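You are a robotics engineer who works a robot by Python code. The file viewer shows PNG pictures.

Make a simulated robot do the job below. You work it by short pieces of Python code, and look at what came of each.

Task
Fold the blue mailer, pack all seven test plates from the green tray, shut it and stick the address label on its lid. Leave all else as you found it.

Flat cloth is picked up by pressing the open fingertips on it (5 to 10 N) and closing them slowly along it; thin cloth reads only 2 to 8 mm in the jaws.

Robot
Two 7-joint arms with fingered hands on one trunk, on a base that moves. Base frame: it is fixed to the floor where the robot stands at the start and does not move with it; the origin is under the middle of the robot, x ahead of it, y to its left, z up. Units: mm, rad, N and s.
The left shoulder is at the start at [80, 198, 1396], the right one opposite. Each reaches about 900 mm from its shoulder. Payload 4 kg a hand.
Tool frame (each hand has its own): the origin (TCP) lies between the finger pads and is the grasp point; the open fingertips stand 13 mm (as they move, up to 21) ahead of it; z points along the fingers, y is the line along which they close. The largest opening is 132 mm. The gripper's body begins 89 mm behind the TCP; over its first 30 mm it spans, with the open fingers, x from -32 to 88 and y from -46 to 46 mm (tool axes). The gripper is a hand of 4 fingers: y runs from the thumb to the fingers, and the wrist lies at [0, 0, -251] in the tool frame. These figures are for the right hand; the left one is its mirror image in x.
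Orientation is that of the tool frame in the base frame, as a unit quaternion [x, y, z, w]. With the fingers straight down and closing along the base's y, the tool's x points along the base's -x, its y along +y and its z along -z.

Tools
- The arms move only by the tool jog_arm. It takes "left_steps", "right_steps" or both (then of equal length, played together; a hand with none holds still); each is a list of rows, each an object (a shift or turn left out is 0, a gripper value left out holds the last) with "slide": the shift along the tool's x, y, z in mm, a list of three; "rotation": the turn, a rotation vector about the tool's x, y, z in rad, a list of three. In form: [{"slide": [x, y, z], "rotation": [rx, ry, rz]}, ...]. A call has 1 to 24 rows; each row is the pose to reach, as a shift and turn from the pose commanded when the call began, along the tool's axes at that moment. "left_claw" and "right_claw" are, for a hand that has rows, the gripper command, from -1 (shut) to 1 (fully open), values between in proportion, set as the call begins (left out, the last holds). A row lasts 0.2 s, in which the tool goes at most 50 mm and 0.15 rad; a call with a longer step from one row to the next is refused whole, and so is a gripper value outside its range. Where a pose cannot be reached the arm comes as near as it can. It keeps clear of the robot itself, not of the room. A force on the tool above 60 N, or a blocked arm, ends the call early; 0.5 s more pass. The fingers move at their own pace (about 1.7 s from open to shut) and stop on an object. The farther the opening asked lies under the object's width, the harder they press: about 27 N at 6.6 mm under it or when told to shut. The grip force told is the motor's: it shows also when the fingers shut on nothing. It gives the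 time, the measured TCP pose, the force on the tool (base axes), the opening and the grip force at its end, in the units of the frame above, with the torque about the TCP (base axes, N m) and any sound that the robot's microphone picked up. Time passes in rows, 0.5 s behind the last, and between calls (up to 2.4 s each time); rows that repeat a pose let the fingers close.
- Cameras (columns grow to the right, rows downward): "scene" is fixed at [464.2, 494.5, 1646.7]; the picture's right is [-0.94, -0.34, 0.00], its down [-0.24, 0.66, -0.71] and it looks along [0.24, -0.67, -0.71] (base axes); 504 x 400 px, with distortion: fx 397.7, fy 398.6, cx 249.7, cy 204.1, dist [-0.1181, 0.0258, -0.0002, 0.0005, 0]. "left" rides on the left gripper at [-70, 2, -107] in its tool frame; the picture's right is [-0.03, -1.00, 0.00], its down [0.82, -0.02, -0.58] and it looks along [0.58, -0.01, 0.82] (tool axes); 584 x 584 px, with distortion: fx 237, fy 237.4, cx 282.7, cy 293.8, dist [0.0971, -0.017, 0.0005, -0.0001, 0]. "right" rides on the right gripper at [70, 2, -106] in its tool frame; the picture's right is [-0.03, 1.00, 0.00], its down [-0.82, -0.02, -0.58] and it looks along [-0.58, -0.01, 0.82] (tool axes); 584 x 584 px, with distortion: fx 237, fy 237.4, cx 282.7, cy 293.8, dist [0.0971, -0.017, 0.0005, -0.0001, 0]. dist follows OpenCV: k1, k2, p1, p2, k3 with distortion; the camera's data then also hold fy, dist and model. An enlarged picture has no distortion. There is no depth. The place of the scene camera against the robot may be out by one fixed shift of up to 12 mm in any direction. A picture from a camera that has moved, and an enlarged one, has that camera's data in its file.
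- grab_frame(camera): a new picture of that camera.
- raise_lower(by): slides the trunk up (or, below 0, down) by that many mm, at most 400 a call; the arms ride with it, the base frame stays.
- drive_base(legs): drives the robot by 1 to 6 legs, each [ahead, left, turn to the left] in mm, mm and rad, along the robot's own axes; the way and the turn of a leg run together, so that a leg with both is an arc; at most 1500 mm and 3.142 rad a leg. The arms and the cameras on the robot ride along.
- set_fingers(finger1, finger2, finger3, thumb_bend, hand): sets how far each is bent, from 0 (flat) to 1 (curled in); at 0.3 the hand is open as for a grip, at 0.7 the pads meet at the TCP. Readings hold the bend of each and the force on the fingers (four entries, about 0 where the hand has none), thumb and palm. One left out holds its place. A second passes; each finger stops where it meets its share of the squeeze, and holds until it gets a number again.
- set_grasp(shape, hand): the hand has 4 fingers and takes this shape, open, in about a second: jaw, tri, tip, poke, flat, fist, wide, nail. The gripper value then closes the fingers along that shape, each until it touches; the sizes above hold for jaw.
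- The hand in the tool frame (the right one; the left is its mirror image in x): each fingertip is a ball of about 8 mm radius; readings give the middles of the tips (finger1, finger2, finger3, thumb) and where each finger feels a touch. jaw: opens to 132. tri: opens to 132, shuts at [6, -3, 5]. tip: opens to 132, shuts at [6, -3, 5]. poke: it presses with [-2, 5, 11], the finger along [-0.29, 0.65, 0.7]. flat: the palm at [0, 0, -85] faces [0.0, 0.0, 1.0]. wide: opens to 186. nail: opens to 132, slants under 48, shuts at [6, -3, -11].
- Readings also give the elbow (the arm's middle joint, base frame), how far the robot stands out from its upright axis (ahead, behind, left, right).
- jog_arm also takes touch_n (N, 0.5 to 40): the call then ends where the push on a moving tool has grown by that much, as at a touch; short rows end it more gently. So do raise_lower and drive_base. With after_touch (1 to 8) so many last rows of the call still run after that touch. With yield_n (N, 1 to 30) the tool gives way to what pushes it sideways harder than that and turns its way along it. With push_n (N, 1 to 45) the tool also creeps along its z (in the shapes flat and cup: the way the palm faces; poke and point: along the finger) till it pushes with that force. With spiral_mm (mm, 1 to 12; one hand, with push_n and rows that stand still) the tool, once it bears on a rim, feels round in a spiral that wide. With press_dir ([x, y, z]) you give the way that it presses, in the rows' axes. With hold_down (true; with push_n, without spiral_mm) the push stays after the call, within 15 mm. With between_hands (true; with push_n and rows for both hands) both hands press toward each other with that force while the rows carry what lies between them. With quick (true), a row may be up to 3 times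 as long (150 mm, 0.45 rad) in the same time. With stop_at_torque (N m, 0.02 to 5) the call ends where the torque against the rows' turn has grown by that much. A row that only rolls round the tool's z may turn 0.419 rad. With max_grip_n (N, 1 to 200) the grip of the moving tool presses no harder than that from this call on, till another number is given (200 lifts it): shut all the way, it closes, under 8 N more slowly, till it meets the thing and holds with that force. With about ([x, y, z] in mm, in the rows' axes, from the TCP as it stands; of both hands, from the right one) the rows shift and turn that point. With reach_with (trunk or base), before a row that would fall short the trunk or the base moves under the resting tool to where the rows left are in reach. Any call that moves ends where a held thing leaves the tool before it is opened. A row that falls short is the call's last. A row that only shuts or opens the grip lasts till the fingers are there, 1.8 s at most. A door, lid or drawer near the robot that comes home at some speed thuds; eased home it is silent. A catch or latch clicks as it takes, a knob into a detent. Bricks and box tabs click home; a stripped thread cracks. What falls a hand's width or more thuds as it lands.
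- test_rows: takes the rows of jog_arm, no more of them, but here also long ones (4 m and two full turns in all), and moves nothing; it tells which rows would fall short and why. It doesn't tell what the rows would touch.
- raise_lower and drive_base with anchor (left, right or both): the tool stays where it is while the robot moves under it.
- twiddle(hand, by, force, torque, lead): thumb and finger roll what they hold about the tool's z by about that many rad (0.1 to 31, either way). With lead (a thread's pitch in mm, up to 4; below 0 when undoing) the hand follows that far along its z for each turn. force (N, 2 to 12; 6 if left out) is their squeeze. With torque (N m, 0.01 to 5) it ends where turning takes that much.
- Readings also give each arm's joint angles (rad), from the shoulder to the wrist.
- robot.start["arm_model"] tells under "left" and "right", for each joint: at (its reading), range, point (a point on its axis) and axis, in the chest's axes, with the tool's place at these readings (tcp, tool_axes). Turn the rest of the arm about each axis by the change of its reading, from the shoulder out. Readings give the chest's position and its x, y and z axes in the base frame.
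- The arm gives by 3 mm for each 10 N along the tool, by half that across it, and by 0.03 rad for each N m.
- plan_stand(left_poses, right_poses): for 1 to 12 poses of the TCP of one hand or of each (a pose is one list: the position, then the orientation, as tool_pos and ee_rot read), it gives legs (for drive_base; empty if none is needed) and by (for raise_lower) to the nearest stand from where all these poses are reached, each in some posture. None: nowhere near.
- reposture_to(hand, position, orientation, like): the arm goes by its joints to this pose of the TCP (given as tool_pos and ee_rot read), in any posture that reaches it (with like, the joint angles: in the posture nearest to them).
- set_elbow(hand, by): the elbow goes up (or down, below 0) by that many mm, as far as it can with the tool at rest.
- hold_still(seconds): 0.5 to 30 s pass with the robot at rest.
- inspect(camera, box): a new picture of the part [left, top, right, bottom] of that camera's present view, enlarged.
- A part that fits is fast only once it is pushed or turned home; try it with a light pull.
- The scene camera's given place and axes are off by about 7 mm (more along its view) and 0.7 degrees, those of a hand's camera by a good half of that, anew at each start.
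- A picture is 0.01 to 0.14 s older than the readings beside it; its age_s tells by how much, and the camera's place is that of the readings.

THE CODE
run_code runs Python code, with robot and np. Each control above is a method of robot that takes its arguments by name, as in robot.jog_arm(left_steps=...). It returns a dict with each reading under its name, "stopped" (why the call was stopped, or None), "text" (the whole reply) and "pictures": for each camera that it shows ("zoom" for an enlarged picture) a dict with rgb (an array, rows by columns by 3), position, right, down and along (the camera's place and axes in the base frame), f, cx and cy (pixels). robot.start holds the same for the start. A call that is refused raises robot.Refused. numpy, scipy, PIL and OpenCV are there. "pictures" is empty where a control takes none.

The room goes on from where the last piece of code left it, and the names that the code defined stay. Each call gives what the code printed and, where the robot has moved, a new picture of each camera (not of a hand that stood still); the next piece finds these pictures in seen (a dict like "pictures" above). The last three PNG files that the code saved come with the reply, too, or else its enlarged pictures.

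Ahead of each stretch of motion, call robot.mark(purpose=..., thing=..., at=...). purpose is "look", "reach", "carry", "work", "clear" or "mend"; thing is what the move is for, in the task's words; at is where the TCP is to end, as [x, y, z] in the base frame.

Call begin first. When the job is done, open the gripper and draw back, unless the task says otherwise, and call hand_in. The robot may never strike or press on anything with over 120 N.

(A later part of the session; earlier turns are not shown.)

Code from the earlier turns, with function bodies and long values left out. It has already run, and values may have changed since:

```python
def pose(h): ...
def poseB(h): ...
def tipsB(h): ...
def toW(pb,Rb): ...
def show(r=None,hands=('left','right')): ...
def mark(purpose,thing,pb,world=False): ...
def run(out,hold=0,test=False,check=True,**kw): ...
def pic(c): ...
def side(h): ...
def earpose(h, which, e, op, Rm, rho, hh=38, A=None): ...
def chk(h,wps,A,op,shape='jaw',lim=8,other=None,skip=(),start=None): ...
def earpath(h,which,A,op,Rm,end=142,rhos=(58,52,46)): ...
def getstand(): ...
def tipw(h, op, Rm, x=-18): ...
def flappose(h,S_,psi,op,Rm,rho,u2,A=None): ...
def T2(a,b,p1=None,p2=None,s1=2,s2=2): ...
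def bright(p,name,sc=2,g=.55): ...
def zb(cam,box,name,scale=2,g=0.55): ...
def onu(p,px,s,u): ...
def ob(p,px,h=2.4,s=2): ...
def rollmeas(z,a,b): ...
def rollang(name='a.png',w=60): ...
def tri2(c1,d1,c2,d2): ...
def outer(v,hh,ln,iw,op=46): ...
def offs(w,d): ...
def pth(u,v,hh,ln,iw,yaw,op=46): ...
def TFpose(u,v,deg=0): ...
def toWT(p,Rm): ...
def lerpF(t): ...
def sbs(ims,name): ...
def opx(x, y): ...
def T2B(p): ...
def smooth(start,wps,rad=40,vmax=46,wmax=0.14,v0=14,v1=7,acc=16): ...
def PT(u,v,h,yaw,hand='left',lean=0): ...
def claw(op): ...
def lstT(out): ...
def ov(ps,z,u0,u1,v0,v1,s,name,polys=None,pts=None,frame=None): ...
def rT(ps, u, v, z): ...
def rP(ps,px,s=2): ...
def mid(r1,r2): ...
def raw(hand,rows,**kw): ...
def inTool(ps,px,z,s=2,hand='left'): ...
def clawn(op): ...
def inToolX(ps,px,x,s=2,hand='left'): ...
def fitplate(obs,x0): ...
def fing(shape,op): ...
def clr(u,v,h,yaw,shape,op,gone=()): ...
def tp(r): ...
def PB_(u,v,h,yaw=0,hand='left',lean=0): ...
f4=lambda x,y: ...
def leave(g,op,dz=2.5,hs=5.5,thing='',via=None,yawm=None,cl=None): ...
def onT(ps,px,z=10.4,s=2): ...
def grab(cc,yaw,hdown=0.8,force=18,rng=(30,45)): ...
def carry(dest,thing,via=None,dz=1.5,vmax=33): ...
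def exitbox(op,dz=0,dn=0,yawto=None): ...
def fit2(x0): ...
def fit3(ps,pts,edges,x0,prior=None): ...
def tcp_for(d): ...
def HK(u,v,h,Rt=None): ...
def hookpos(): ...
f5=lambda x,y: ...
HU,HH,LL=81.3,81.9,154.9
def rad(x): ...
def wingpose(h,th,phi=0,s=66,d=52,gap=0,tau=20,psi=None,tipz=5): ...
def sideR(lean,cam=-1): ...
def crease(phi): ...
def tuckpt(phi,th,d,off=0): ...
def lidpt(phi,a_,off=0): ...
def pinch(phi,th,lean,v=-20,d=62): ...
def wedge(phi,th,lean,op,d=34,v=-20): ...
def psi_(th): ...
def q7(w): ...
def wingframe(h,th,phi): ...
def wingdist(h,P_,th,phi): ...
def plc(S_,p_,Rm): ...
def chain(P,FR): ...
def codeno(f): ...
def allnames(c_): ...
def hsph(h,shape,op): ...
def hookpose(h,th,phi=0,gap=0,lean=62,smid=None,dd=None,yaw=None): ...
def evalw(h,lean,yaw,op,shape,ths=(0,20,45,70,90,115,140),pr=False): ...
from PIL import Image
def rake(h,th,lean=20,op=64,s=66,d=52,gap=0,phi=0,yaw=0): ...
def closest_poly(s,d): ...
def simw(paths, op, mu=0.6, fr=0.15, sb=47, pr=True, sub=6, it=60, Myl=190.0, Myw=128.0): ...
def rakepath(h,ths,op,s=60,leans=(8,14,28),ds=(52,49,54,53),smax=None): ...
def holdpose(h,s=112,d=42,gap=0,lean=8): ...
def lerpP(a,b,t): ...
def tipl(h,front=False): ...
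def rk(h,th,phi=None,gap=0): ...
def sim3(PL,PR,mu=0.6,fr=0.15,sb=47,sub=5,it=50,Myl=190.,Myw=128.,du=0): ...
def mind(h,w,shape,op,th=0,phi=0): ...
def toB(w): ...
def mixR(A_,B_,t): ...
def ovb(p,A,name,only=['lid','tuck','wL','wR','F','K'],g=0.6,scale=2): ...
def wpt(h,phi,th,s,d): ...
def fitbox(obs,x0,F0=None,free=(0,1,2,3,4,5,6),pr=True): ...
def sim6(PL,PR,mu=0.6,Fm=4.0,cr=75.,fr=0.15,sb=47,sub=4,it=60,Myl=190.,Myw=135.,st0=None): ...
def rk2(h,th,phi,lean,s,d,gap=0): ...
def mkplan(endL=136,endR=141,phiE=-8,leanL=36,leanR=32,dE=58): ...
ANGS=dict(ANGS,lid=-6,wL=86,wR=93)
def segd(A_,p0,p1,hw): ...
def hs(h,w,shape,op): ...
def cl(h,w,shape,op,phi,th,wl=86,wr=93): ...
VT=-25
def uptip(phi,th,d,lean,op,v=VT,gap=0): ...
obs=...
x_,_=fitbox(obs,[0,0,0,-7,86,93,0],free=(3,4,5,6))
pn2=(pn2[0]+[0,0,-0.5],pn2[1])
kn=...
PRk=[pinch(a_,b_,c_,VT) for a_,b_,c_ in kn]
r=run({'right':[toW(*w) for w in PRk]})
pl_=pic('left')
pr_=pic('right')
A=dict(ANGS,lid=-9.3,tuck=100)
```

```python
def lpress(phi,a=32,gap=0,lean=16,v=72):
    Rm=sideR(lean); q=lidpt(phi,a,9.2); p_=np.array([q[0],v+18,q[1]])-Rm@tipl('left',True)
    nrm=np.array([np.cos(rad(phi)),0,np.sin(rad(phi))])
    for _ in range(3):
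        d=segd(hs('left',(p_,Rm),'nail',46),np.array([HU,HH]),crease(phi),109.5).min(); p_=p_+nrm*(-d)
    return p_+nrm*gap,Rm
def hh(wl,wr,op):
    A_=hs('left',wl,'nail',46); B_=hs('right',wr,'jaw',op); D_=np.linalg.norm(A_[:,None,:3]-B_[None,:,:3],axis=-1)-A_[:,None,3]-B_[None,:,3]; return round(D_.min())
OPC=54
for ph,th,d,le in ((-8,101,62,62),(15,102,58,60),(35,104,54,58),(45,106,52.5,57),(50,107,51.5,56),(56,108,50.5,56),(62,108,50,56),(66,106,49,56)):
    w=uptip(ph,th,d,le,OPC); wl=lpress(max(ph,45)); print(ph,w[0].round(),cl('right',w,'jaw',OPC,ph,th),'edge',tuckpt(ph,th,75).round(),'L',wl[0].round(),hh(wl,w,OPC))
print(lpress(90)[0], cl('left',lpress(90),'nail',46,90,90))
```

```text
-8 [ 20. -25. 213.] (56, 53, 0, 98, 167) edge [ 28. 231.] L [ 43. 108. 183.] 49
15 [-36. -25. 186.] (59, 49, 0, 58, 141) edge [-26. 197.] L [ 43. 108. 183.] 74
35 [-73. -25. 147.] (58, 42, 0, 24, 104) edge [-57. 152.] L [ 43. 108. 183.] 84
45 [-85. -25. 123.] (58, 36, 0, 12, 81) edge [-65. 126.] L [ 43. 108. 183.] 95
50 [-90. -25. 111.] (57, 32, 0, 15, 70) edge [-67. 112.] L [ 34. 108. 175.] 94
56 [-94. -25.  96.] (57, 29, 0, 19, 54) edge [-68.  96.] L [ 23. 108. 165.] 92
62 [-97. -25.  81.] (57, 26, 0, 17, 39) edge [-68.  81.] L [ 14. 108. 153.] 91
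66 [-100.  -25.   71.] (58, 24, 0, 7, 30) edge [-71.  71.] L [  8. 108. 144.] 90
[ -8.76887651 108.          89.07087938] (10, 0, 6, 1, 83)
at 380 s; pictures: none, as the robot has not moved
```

```python
def lpress(phi,a=32,gap=0,lean=16,v=50):
    Rm=sideR(lean); q=lidpt(phi,a,9.2); p_=np.array([q[0],v-18,q[1]])-Rm@tipl('left',True)
    nrm=np.array([np.cos(rad(phi)),0,np.sin(rad(phi))])
    for _ in range(3):
        d=segd(hs('left',(p_,Rm),'nail',46),np.array([HU,HH]),crease(phi),109.5).min(); p_=p_+nrm*(-d)
    return p_+nrm*gap,Rm
kn=[(-10.5,96,62.5,62,16),(-9,98,62,62,35),(-5.5,100,61.5,62,52),(1,101,60.5,61.5,54),(9,102,59,60.5,54),(17,103,57.5,60,54),(24,103.5,56.5,59,54),(30,104,55.5,58.5,54),(35.5,104.5,54.5,58,54),(40.5,105,53.5,57.5,54),(45,106,52.5,57,54),(48.5,106.5,52,56.5,54),(50,107,51.5,56,54)]
PRk=[]
for i,(ph,th,d,le,op) in enumerate(kn):
    w=uptip(ph,th,d,le,op); f=np.interp(ph,[-11,-5,50],[0,.5,1]); PRk.append((w[0]+np.array([2.*np.interp(ph,[-5,50],[0,1]),0,3.8*f]),w[1]))
print([w[0].round().tolist() for w in PRk])
hovL=(np.array([30,190,222.]),sideR(20))
pL=smooth(pose('left'),[toW(*hovL)],vmax=12,v0=5,v1=5); pL=[pose('left')]*(len(PRk)-len(pL))+pL
print([cl('left',toB(w),'nail',46,k[0],k[1])[:3] for w,k in zip(pL,kn)])
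mark('work','lid of the mailer',PRk[-1][0])
r=run({'left':pL,'right':[toW(*w) for w in PRk]},right_claw=claw(OPC),max_grip_n=200); show(r)
pl_=pic('left'); pr_=pic('right'); A=dict(ANGS,lid=51.7,tuck=107)
ovb(pl_,A,'ovl.png'); ovb(pr_,A,'ovr.png')
```

```text
[[36.0, -25.0, 237.0], [27.0, -25.0, 226.0], [14.0, -25.0, 215.0], [-3.0, -25.0, 207.0], [-22.0, -25.0, 197.0], [-39.0, -25.0, 184.0], [-53.0, -25.0, 172.0], [-64.0, -25.0, 160.0], [-72.0, -25.0, 148.0], [-79.0, -25.0, 137.0], [-83.0, -25.0, 127.0], [-87.0, -25.0, 119.0], [-88.0, -25.0, 115.0]]
[(100, 118, 98), (100, 115, 99), (100, 111, 101), (98, 104, 100), (100, 98, 101), (101, 97, 102), (101, 99, 102), (100, 97, 101), (92, 89, 94), (85, 82, 86), (79, 76, 80), (72, 70, 74), (68, 66, 70)]
stopped: None | t 382.9
  > left joints allow a turn about the tool's z of: [2.094, -4.189]
  > right joints allow a turn about the tool's z of: [2.269, -3.84]
left B [ 30.9 189.9 223.2] z [ 0.35  0.   -0.94] y [-0.94  0.   -0.35] F [-0.3 -0.7 -0.9] open 44.6 ff [0.0, 0.0, 0.0, 0.1, 0.1, 0.0] q [-0.09 -0.62  1.34  1.53  2.21  2.44 -0.95]
right B [-86.5 -25.6 113.4] z [ 0.82  0.   -0.57] y [-0.57 -0.   -0.82] F [-0.8 -0.7  0.5] open 53.7 ff [0.0, 0.0, 0.0, 0.0, 0.0, 0.0] q [-1.35 -0.78  0.52  1.99  1.57  1.91  0.75]
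at 383 s; pictures: scene, right, left, ovl.png, ovr.png
```

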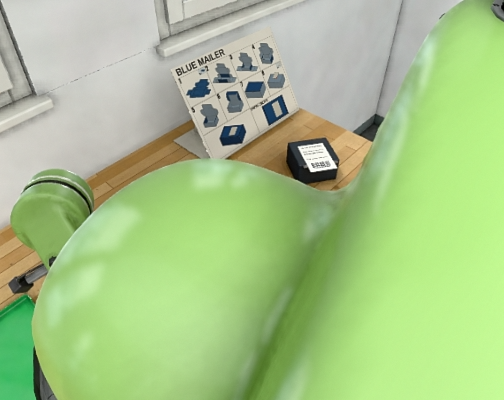

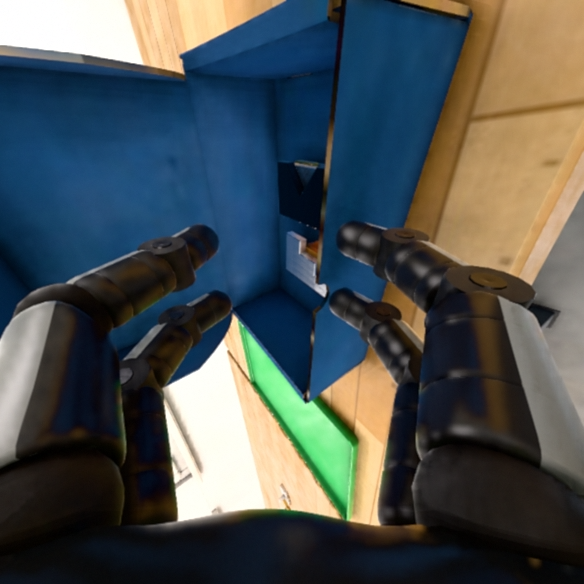

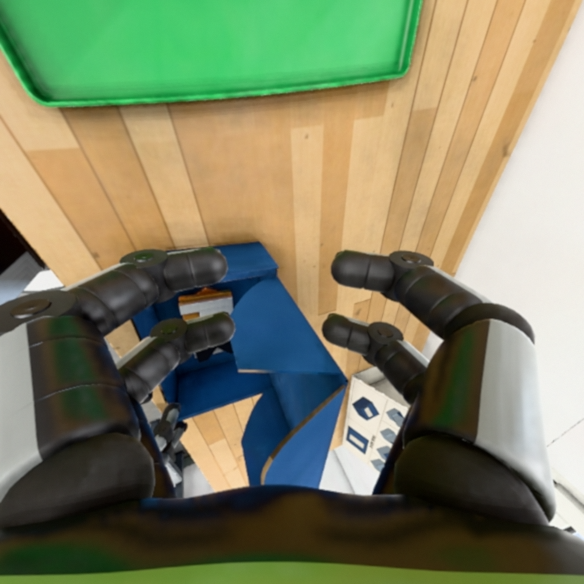

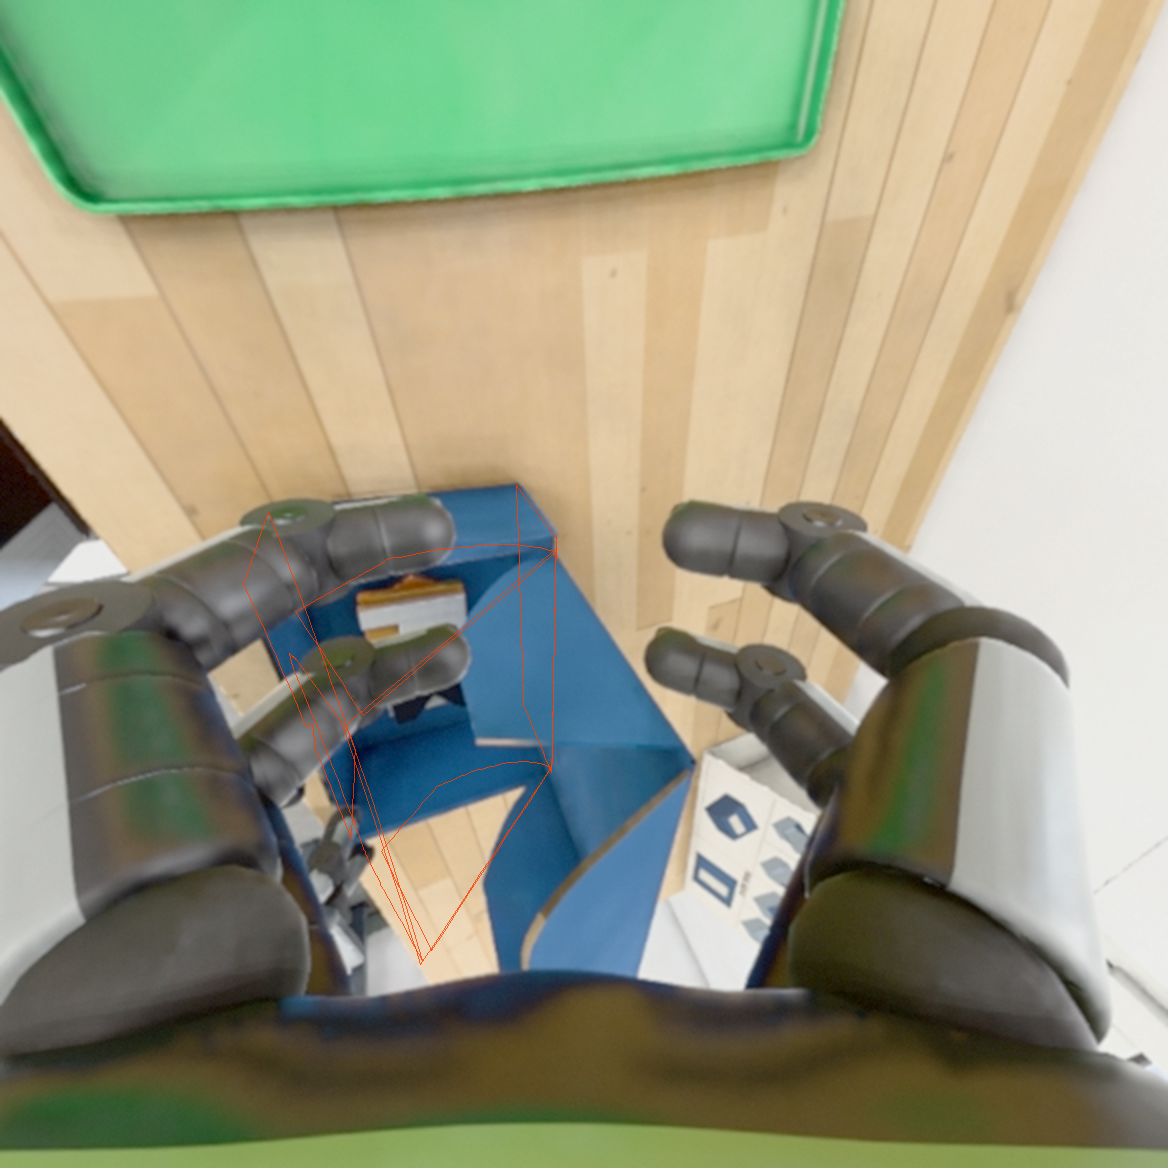

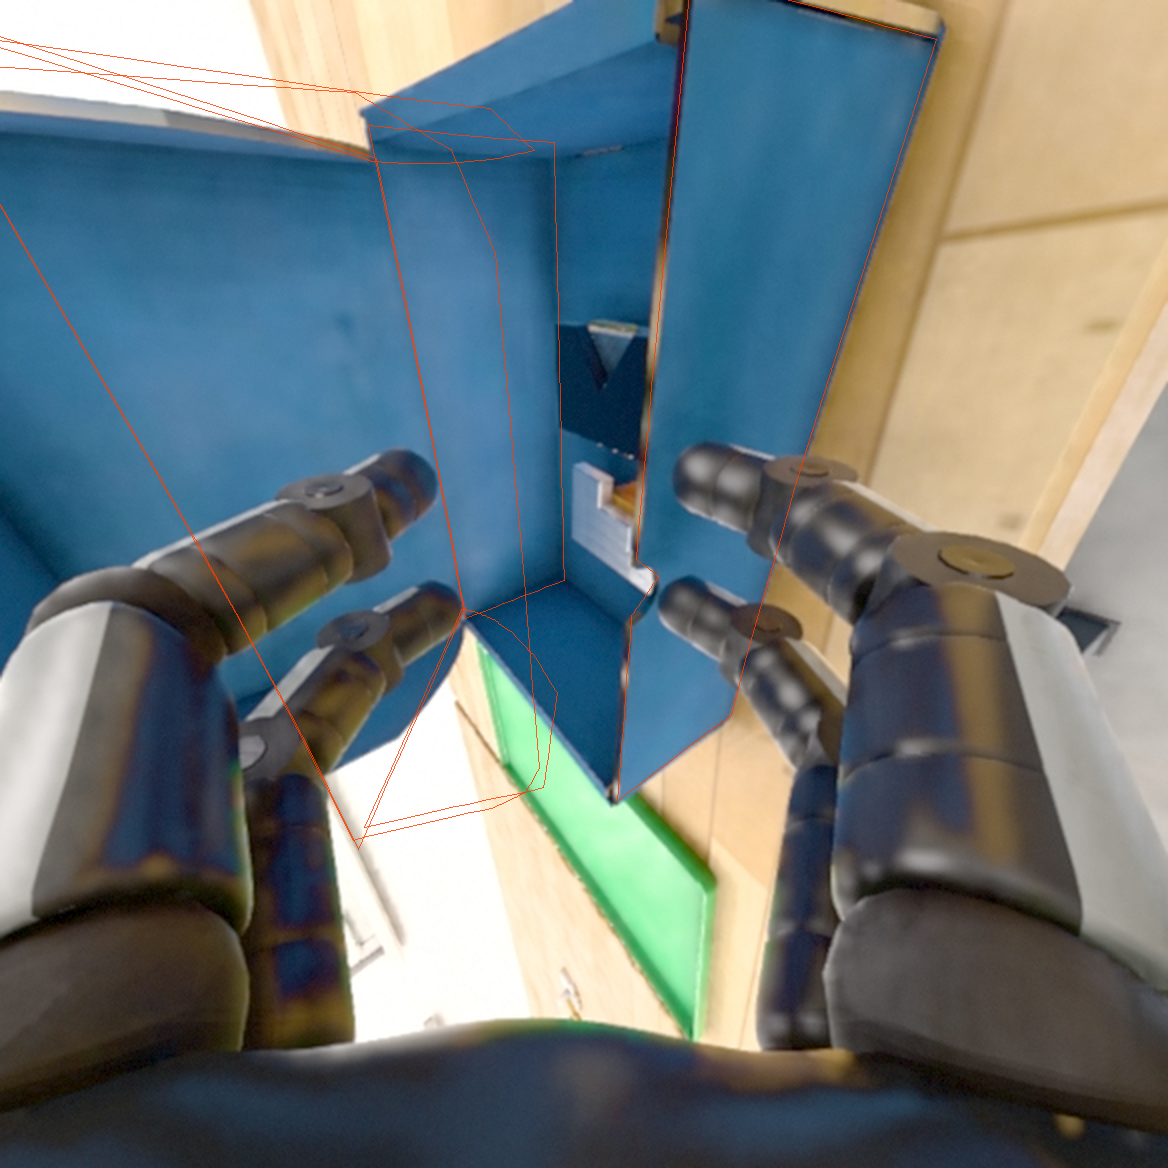

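```python
z1=zb('left',[150,220,430,500],'z1.png',2,0.6)
```

```text
at 383 s; pictures: z1.png
```

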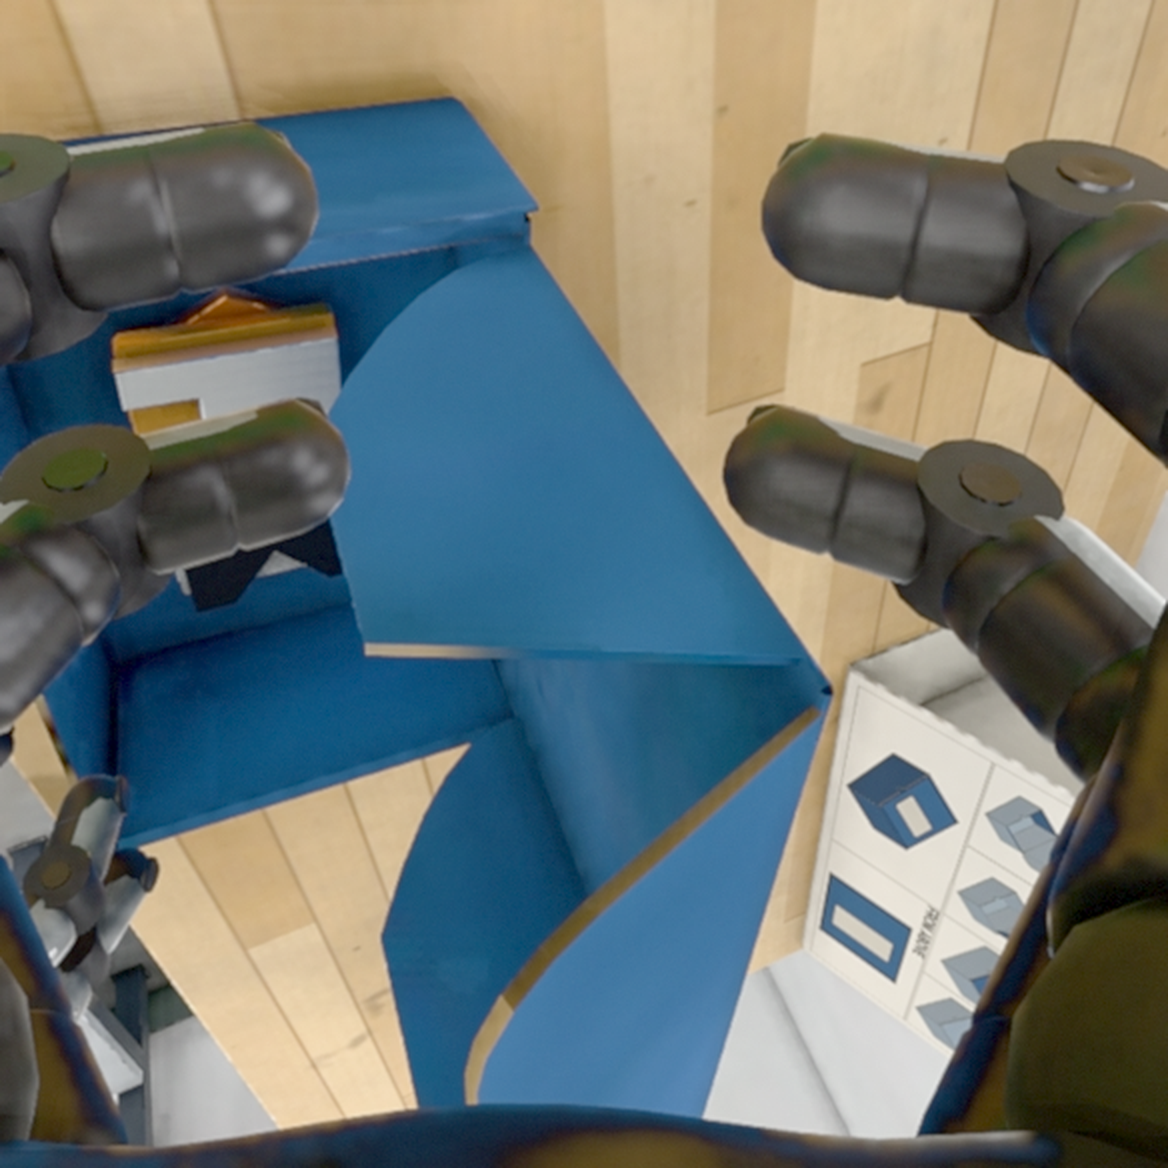

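```python
obs=[(z1,(457,98),2,(79.9,119.5,1)),(z1,(537,208),2,(79.9,119.5,83.5)),(z1,(830,692),2,('lid',154.9,109.5)),(z1,(367,645),2,('wL',122.4,71)),(z1,(383,938),2,('wR',66.1,71)),(z1,(514,1008),2,('tuck',55.3,104.6)),(z1,(482,1060),2,('tuck',69,98.7)),
 (pr_,(616,803),2,(-80,118,82)),(pr_,(940,30),2,(-79,-118,1)),(pr_,(360,112),2,(81.3,-118,82)),(pr_,(165,118),2,('wR',66.1,71)),(pr_,(400,738),2,('wL',66.1,71))]
x_,F_=fitbox(obs,[0,0,0,5,86,93,60])
x_,_=fitbox(obs,[0,0,0,5,86,93,60],free=(3,4,5,6))
```

```text
du,dv,yaw,phi,thL,thR,thT [-1.2 -1.6  0.3  1.6 87.3 92.1 65.8] res [ 3.   3.3  3.7  2.7  5.1 10.4  2.7  1.3  1.6  2.7  5.6  4.4]
du,dv,yaw,phi,thL,thR,thT [ 0.   0.   0.   2.2 88.5 90.6 64.8] res [ 1.   1.   3.3  3.   5.7 10.8  3.1  0.3  1.3  3.6  6.5  5.4]
at 383 s; pictures: none, as the robot has not moved
```

```python
obs[5]=(z1,(508,1002),2,('tuck',69,98.7)); obs[6]=(z1,(470,1075),2,('tuck',75,84.9))
x_,_=fitbox(obs,[0,0,0,5,86,93,60],free=(3,4,5,6))
obs[5]=(z1,(508,1002),2,('tuck',55.3,104.6)); obs[6]=(z1,(470,1075),2,('tuck',69,98.7))
x2,_=fitbox(obs[:4]+obs[5:],[0,0,0,5,86,93,60],free=(3,4,5,6))
A=dict(ANGS,lid=x_[3]+1.7,wL=x_[4],wR=x_[5],tuck=x_[6]); ovb(z1,A,'z1.png')
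```

```text
du,dv,yaw,phi,thL,thR,thT [ 0.   0.   0.   0.6 87.  91.  70.1] res [1.  1.  1.2 2.8 5.  0.3 1.  0.3 1.3 3.6 4.2 3.5]
du,dv,yaw,phi,thL,thR,thT [ 0.   0.   0.   2.6 88.9 92.6 64.3] res [ 1.   1.   4.3  3.7 10.   4.4  0.3  1.3  3.6  6.6  5.9]
at 383 s; pictures: z1.png
```

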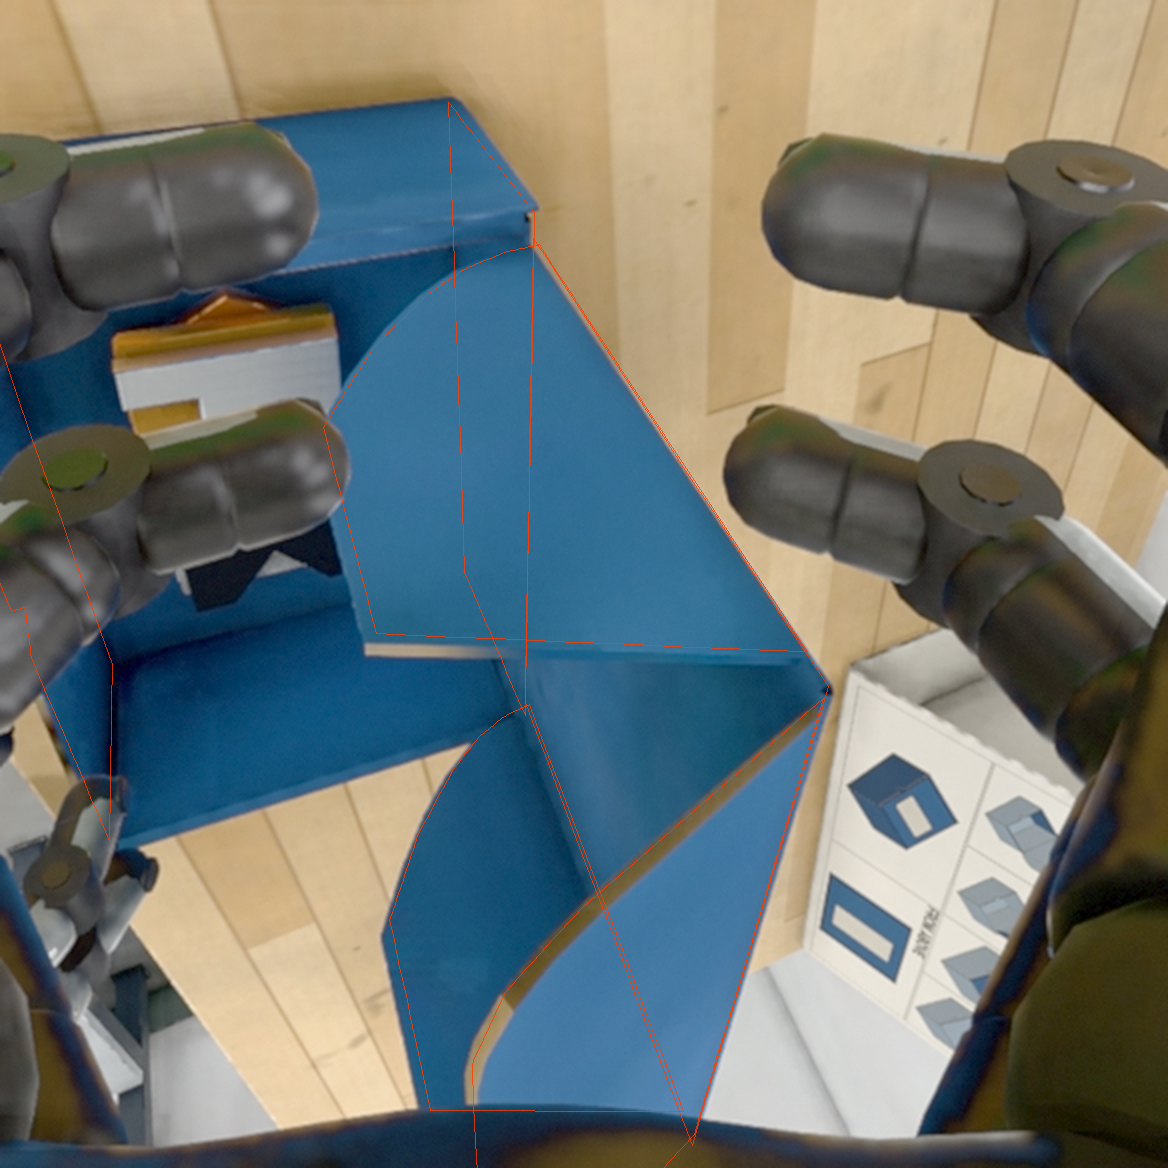

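```python
OPL=106; VL=66
def lrake(phi,a=26,gap=0,lean=8,v=VL,op=OPL):
    Rm=sideR(lean); q=lidpt(phi,a,9.2+gap); return np.array([q[0],v,q[1]])-Rm@np.array([0,-(op/2+8),5.]),Rm
def hh(wl,wr,opl,opr):
    A_=hs('left',wl,'jaw',opl); B_=hs('right',wr,'jaw',opr); D_=np.linalg.norm(A_[:,None,:3]-B_[None,:,:3],axis=-1)-A_[:,None,3]-B_[None,:,3]; return round(D_.min())
waitR=uptip(50,70,66,56,OPC,gap=30); print('waitR',waitR[0].round())
def clx(w,phi,th):
    Wp=plc(hsph('left','jaw',OPL),*w); fr=np.vstack([v for k,v in Wp.items() if not(isinstance(k,tuple) and k[1]==-1)])
    return round(segd(fr,crease(phi),tuckpt(phi,th,75),104.6).min())
for ph in (0,10,20,30,40,50):
    w=lrake(ph); print(ph,w[0].round(),cl('left',w,'jaw',OPL,ph,70,89,91),clx(w,ph,70),cl('right',waitR,'jaw',OPC,ph,70,89,91),hh(w,waitR,OPL,OPC))
for ph,th,d in ((50,70,60),(52,90,56),(56,108,52),(62,108,50),(66,105,49)):
    w=lrake(ph); wr=uptip(ph,th,d,56,OPC); print(ph,cl('left',w,'jaw',OPL,ph,th,89,91),cl('right',wr,'jaw',OPC,ph,th,89,91),hh(w,wr,OPL,OPC))
for ph in (75,90,93): w=lrake(ph,a=30); print(ph,w[0].round(),cl('left',w,'jaw',OPL,ph,90,89,91))
e0=lrake(0.6,gap=13); side0=(e0[0]+[0,112,4],sideR(11))
pL=smooth(pose('left'),[toW(*side0),toW(*e0)]+[toW(*lrake(p)) for p in (0.6,10,20,30,40,50)],rad=[20,12,8,12,12,12,12],vmax=24,v0=7,v1=6,acc=8)
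print(len(pL)); print([(toB(w)[0].round().tolist(),cl('left',toB(w),'jaw',OPL,0.6,70,89,91)[:3]) for w in pL[:11]])
pR=smooth(pose('right'),[toW(*waitR)],vmax=20,v0=8,v1=6); print(len(pR),[cl('right',toB(w),'jaw',OPC,0.6,70,89,91) for w in pR])
pR+=[pR[-1]]*(len(pL)-len(pR))
print(run({'left':pL,'right':pR},test=True))
```

```text
waitR [-138.  -25.  156.]
0 [ 29.  66. 207.] (18, 0, 0, 106, 186) 30 (131, 186, 135, 74, 114) 81
10 [  7.  66. 207.] (18, 0, 5, 106, 185) 27 (114, 166, 101, 74, 114) 64
20 [-15.  66. 203.] (18, 0, 9, 98, 181) 25 (100, 140, 69, 74, 114) 49
30 [-36.  66. 195.] (18, 0, 13, 91, 173) 23 (93, 113, 39, 74, 114) 39
40 [-56.  66. 183.] (18, 0, 16, 85, 162) 18 (94, 88, 17, 74, 114) 36
50 [-73.  66. 168.] (18, 0, 17, 80, 147) 23 (94, 68, 30, 74, 114) 34
50 (18, 0, 17, 80, 147) (75, 51, 0, 46, 91) 33
52 (18, 0, 18, 79, 144) (65, 42, 0, 32, 71) 33
56 (18, 0, 18, 76, 137) (59, 30, 0, 19, 53) 24
62 (18, 0, 18, 65, 126) (59, 26, 0, 17, 39) 22
66 (18, 0, 18, 58, 118) (60, 25, 0, 7, 30) 22
75 [-98.  66. 120.] (18, 0, 22, 41, 98)
90 [-105.   66.   88.] (18, 0, 22, 22, 66)
93 [-105.   66.   81.] (18, 0, 22, 21, 60)
14
[([34.0, 187.0, 220.0], (52, 51, 56)), ([38.0, 177.0, 214.0], (43, 43, 48)), ([41.0, 155.0, 211.0], (26, 26, 30)), ([41.0, 132.0, 210.0], (13, 13, 15)), ([41.0, 109.0, 209.0], (19, 13, 13)), ([41.0, 86.0, 208.0], (14, 13, 13)), ([34.0, 66.0, 207.0], (21, 6, 6)), ([11.0, 66.0, 207.0], (16, -6, -10)), ([-12.0, 66.0, 203.0], (16, 17, -11)), ([-33.0, 66.0, 195.0], (17, 39, -9)), ([-50.0, 66.0, 186.0], (17, 55, 1))]
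5 [(94, 142, 117, 21, 79), (105, 155, 120, 37, 90), (116, 169, 124, 54, 101), (126, 180, 130, 68, 110), (130, 185, 133, 74, 114)]
TEST 14 rows: every row is in reach
True
at 383 s; pictures: scene
```

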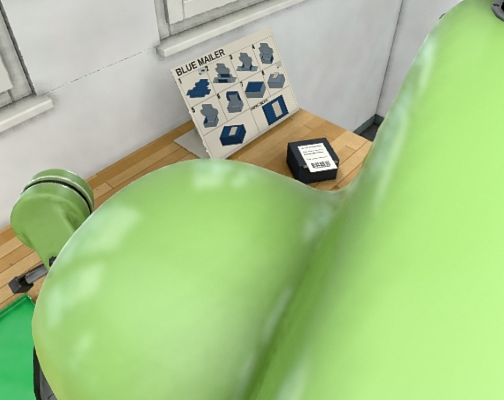

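```python
cL=poseB('left')
PLk=[lerpP(cL,side0,t) for t in (.1,.3,.55,.8,1)]+[lerpP(side0,e0,t) for t in (.18,.45,.72,.92)]+[lrake(0.6,gap=8)]+[lrake(p) for p in (2,8,15,22,28,34,39.5,44.5,48.5,50)]
pL=[toW(*w) for w in PLk]; pR=pR[:5]+[pR[4]]*(len(pL)-5)
mark('mend','lid of the mailer',PLk[-1][0])
r=run({'left':pL,'right':pR},left_claw=clawn(OPL)); show(r)
pl_=pic('left'); pr_=pic('right'); A=dict(ANGS,lid=51.7,tuck=70,wL=89,wR=91)
ovb(pl_,A,'ovl.png'); ovb(pr_,A,'ovr.png'); print(tipsB('left').round(1))
```

```text
stopped: None | t 387.4
  > left joints allow a turn about the tool's z of: [2.443, -3.84]
  > right joints allow a turn about the tool's z of: [2.618, -3.665]
left B [-72.8  64.7 167.3] z [ 0.14 -0.   -0.99] y [-0.99  0.   -0.14] F [1.4 0.3 1.6] open 105.2 ff [0.1, 0.0, 0.8, 0.1, 1.3, 0.0] q [-0.55 -0.81  1.33  1.59  2.01  2.6  -0.65]
right B [-138.4  -26.5  153.9] z [ 0.83  0.   -0.56] y [-0.56 -0.   -0.83] F [-0.4 -0.9  0.8] open 53.7 ff [0.1, 0.0, 0.0, 0.0, 0.1, 0.0] q [-1.65 -0.86  0.69  2.    1.24  2.36  0.57]
[[-132.3   82.7  152.9]
 [-132.1   47.1  152.5]
 [ -12.4   47.   171.1]
 [ -12.6   83.5  171.1]]
at 387 s; pictures: scene, right, left, ovl.png, ovr.png
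```

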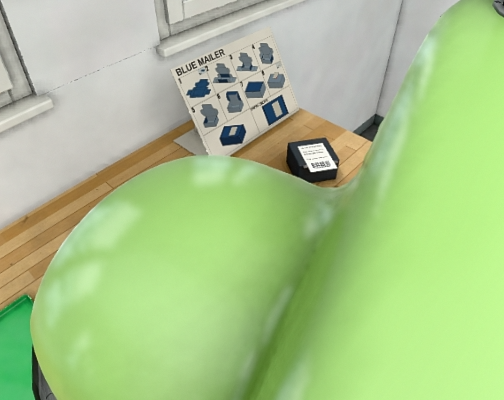

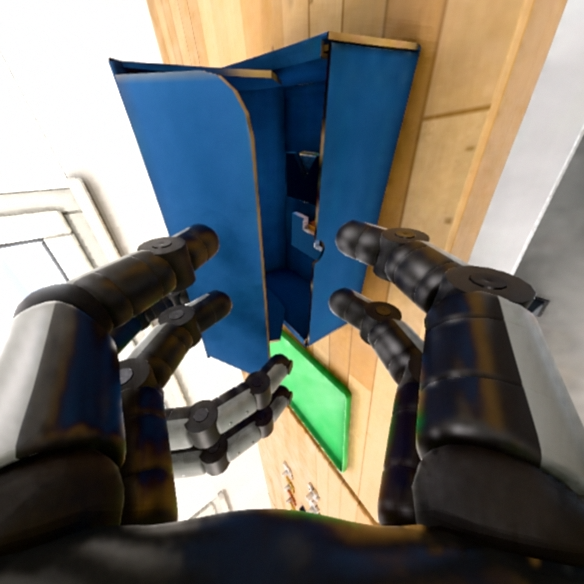

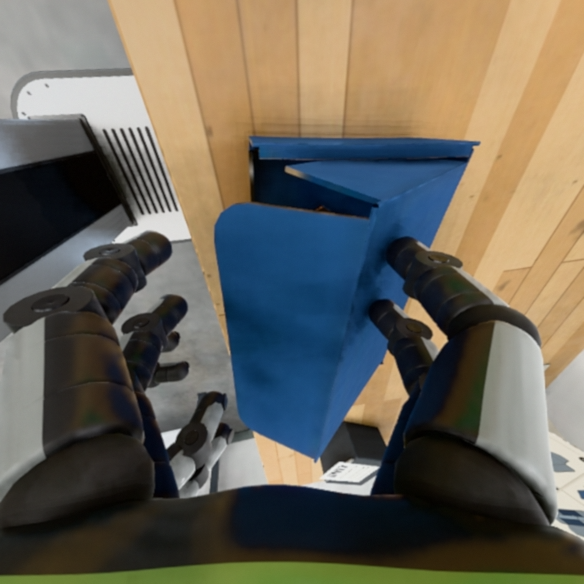

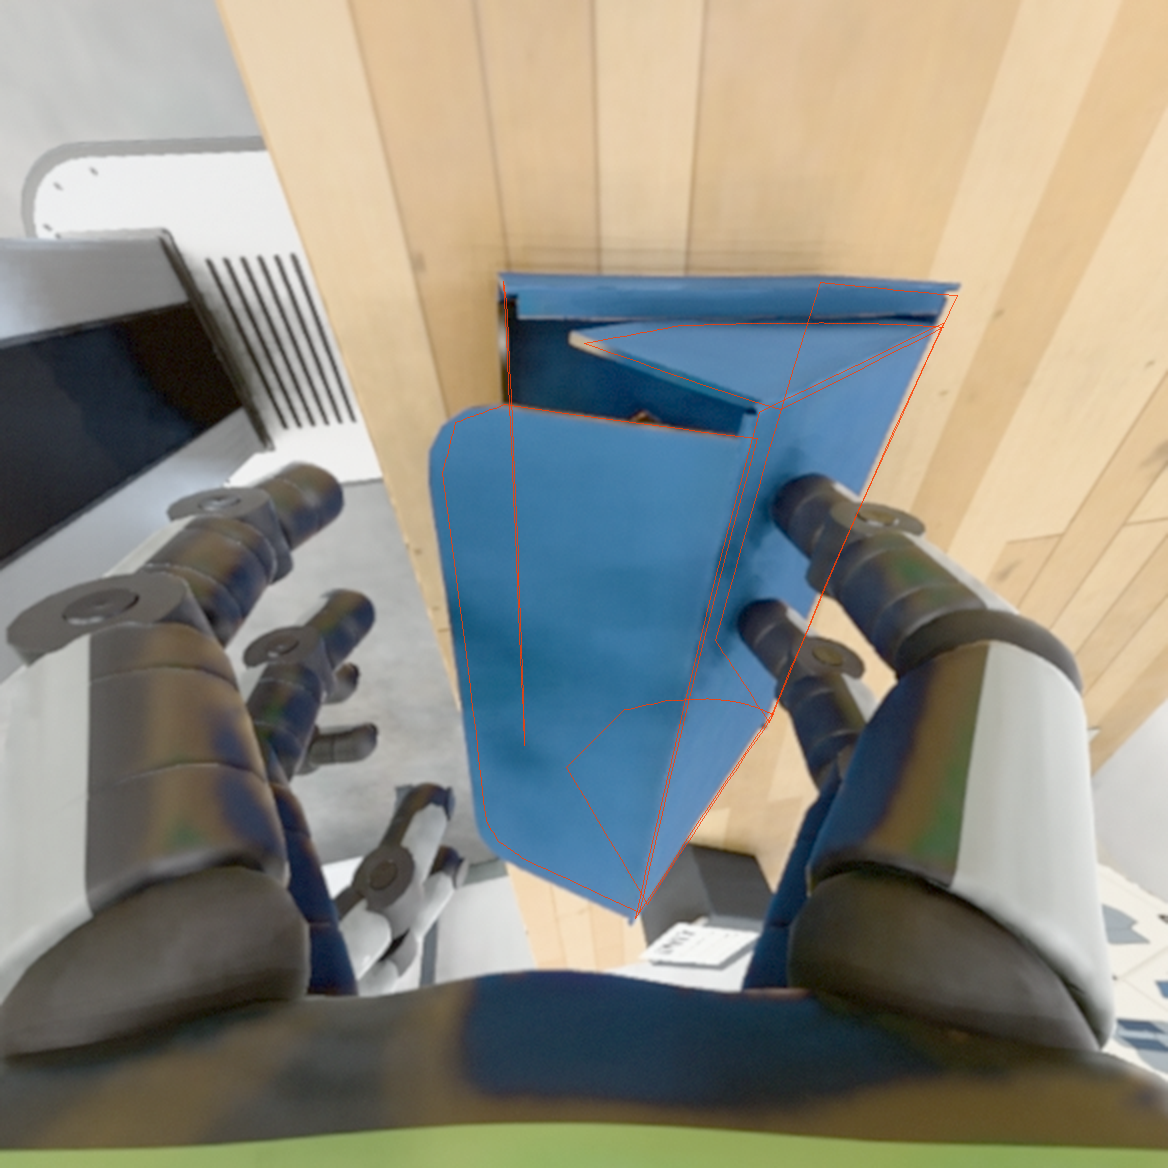

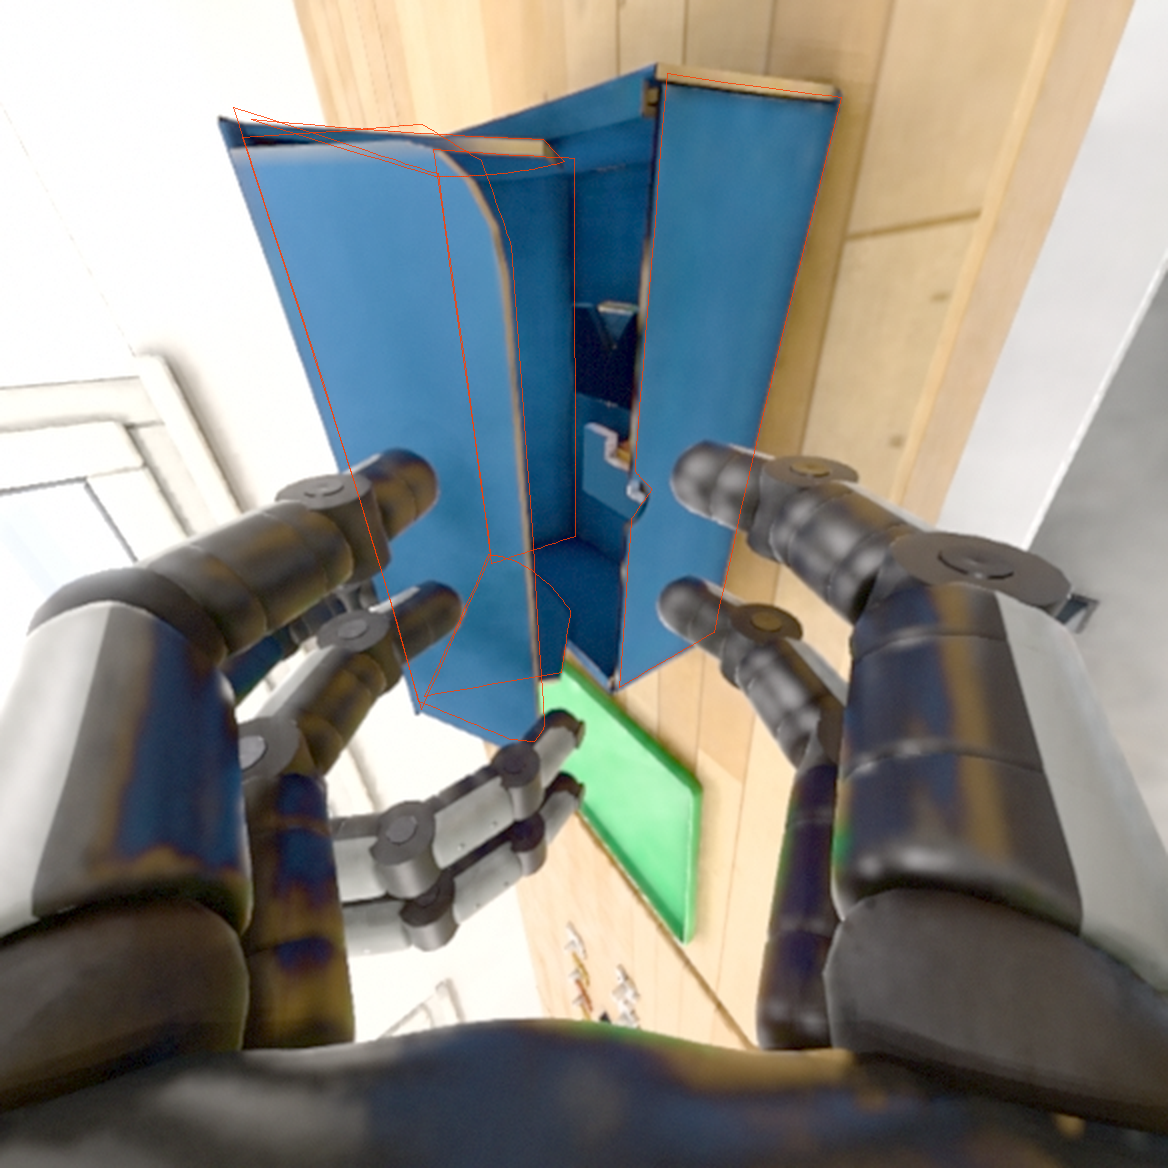

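```python
db=np.array([-1.5,0,0])
kn=[(50,70,64,22),(50,70,63,9),(50.5,73,62,0),(51.5,82,60.5,0),(53,91,59,0),(55,98.5,57.5,0),(57,103,56.5,0),(58,104.5,56,0)]
PRk=[];PLk=[]
for ph,th,d,g in kn:
    w=uptip(ph,th,d,56,OPC,gap=g); PRk.append((w[0]+db+[2*(th-70)/35,0,0],w[1])); w=lrake(ph,a=27); PLk.append((w[0]+db+[0,0,-0.5],w[1]))
mark('work','tuck flap of the mailer lid',PRk[-1][0])
r=run({'left':[toW(*w) for w in PLk],'right':[toW(*w) for w in PRk]}); show(r)
pl_=pic('left'); pr_=pic('right'); A=dict(ANGS,lid=59.7,tuck=104.5,wL=89,wR=91)
ovb(pl_,A,'ovl.png'); ovb(pr_,A,'ovr.png'); print(tipsB('right').round(1))
```

```text
stopped: None | t 390.1
  > left joints allow a turn about the tool's z of: [2.618, -3.84]
  > right joints allow a turn about the tool's z of: [2.094, -4.014]
left B [-87.5  66.9 153.4] z [ 0.14  0.   -0.99] y [-0.99 -0.   -0.14] F [ 0.7 -0.7 -0.5] open 106.3 ff [0.1, 0.0, 0.0, 0.1, 0.0, 0.0] q [-0.57 -0.84  1.28  1.63  2.05  2.54 -0.58]
right B [-101.8  -24.9   88.7] z [ 0.83  0.   -0.55] y [-0.55 -0.   -0.83] F [-2.1 -0.1  2.7] open 53.2 ff [0.0, 0.1, 0.1, 0.1, 3.2, 0.1] q [-1.44 -0.74  0.47  1.92  1.53  1.94  0.87]
[[-116.9  -43.    56.1]
 [-116.9   -6.9   57. ]
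 [ -78.8   -7.   114.7]
 [ -77.5  -42.9  113.8]]
at 390 s; pictures: scene, right, left, ovl.png, ovr.png
```

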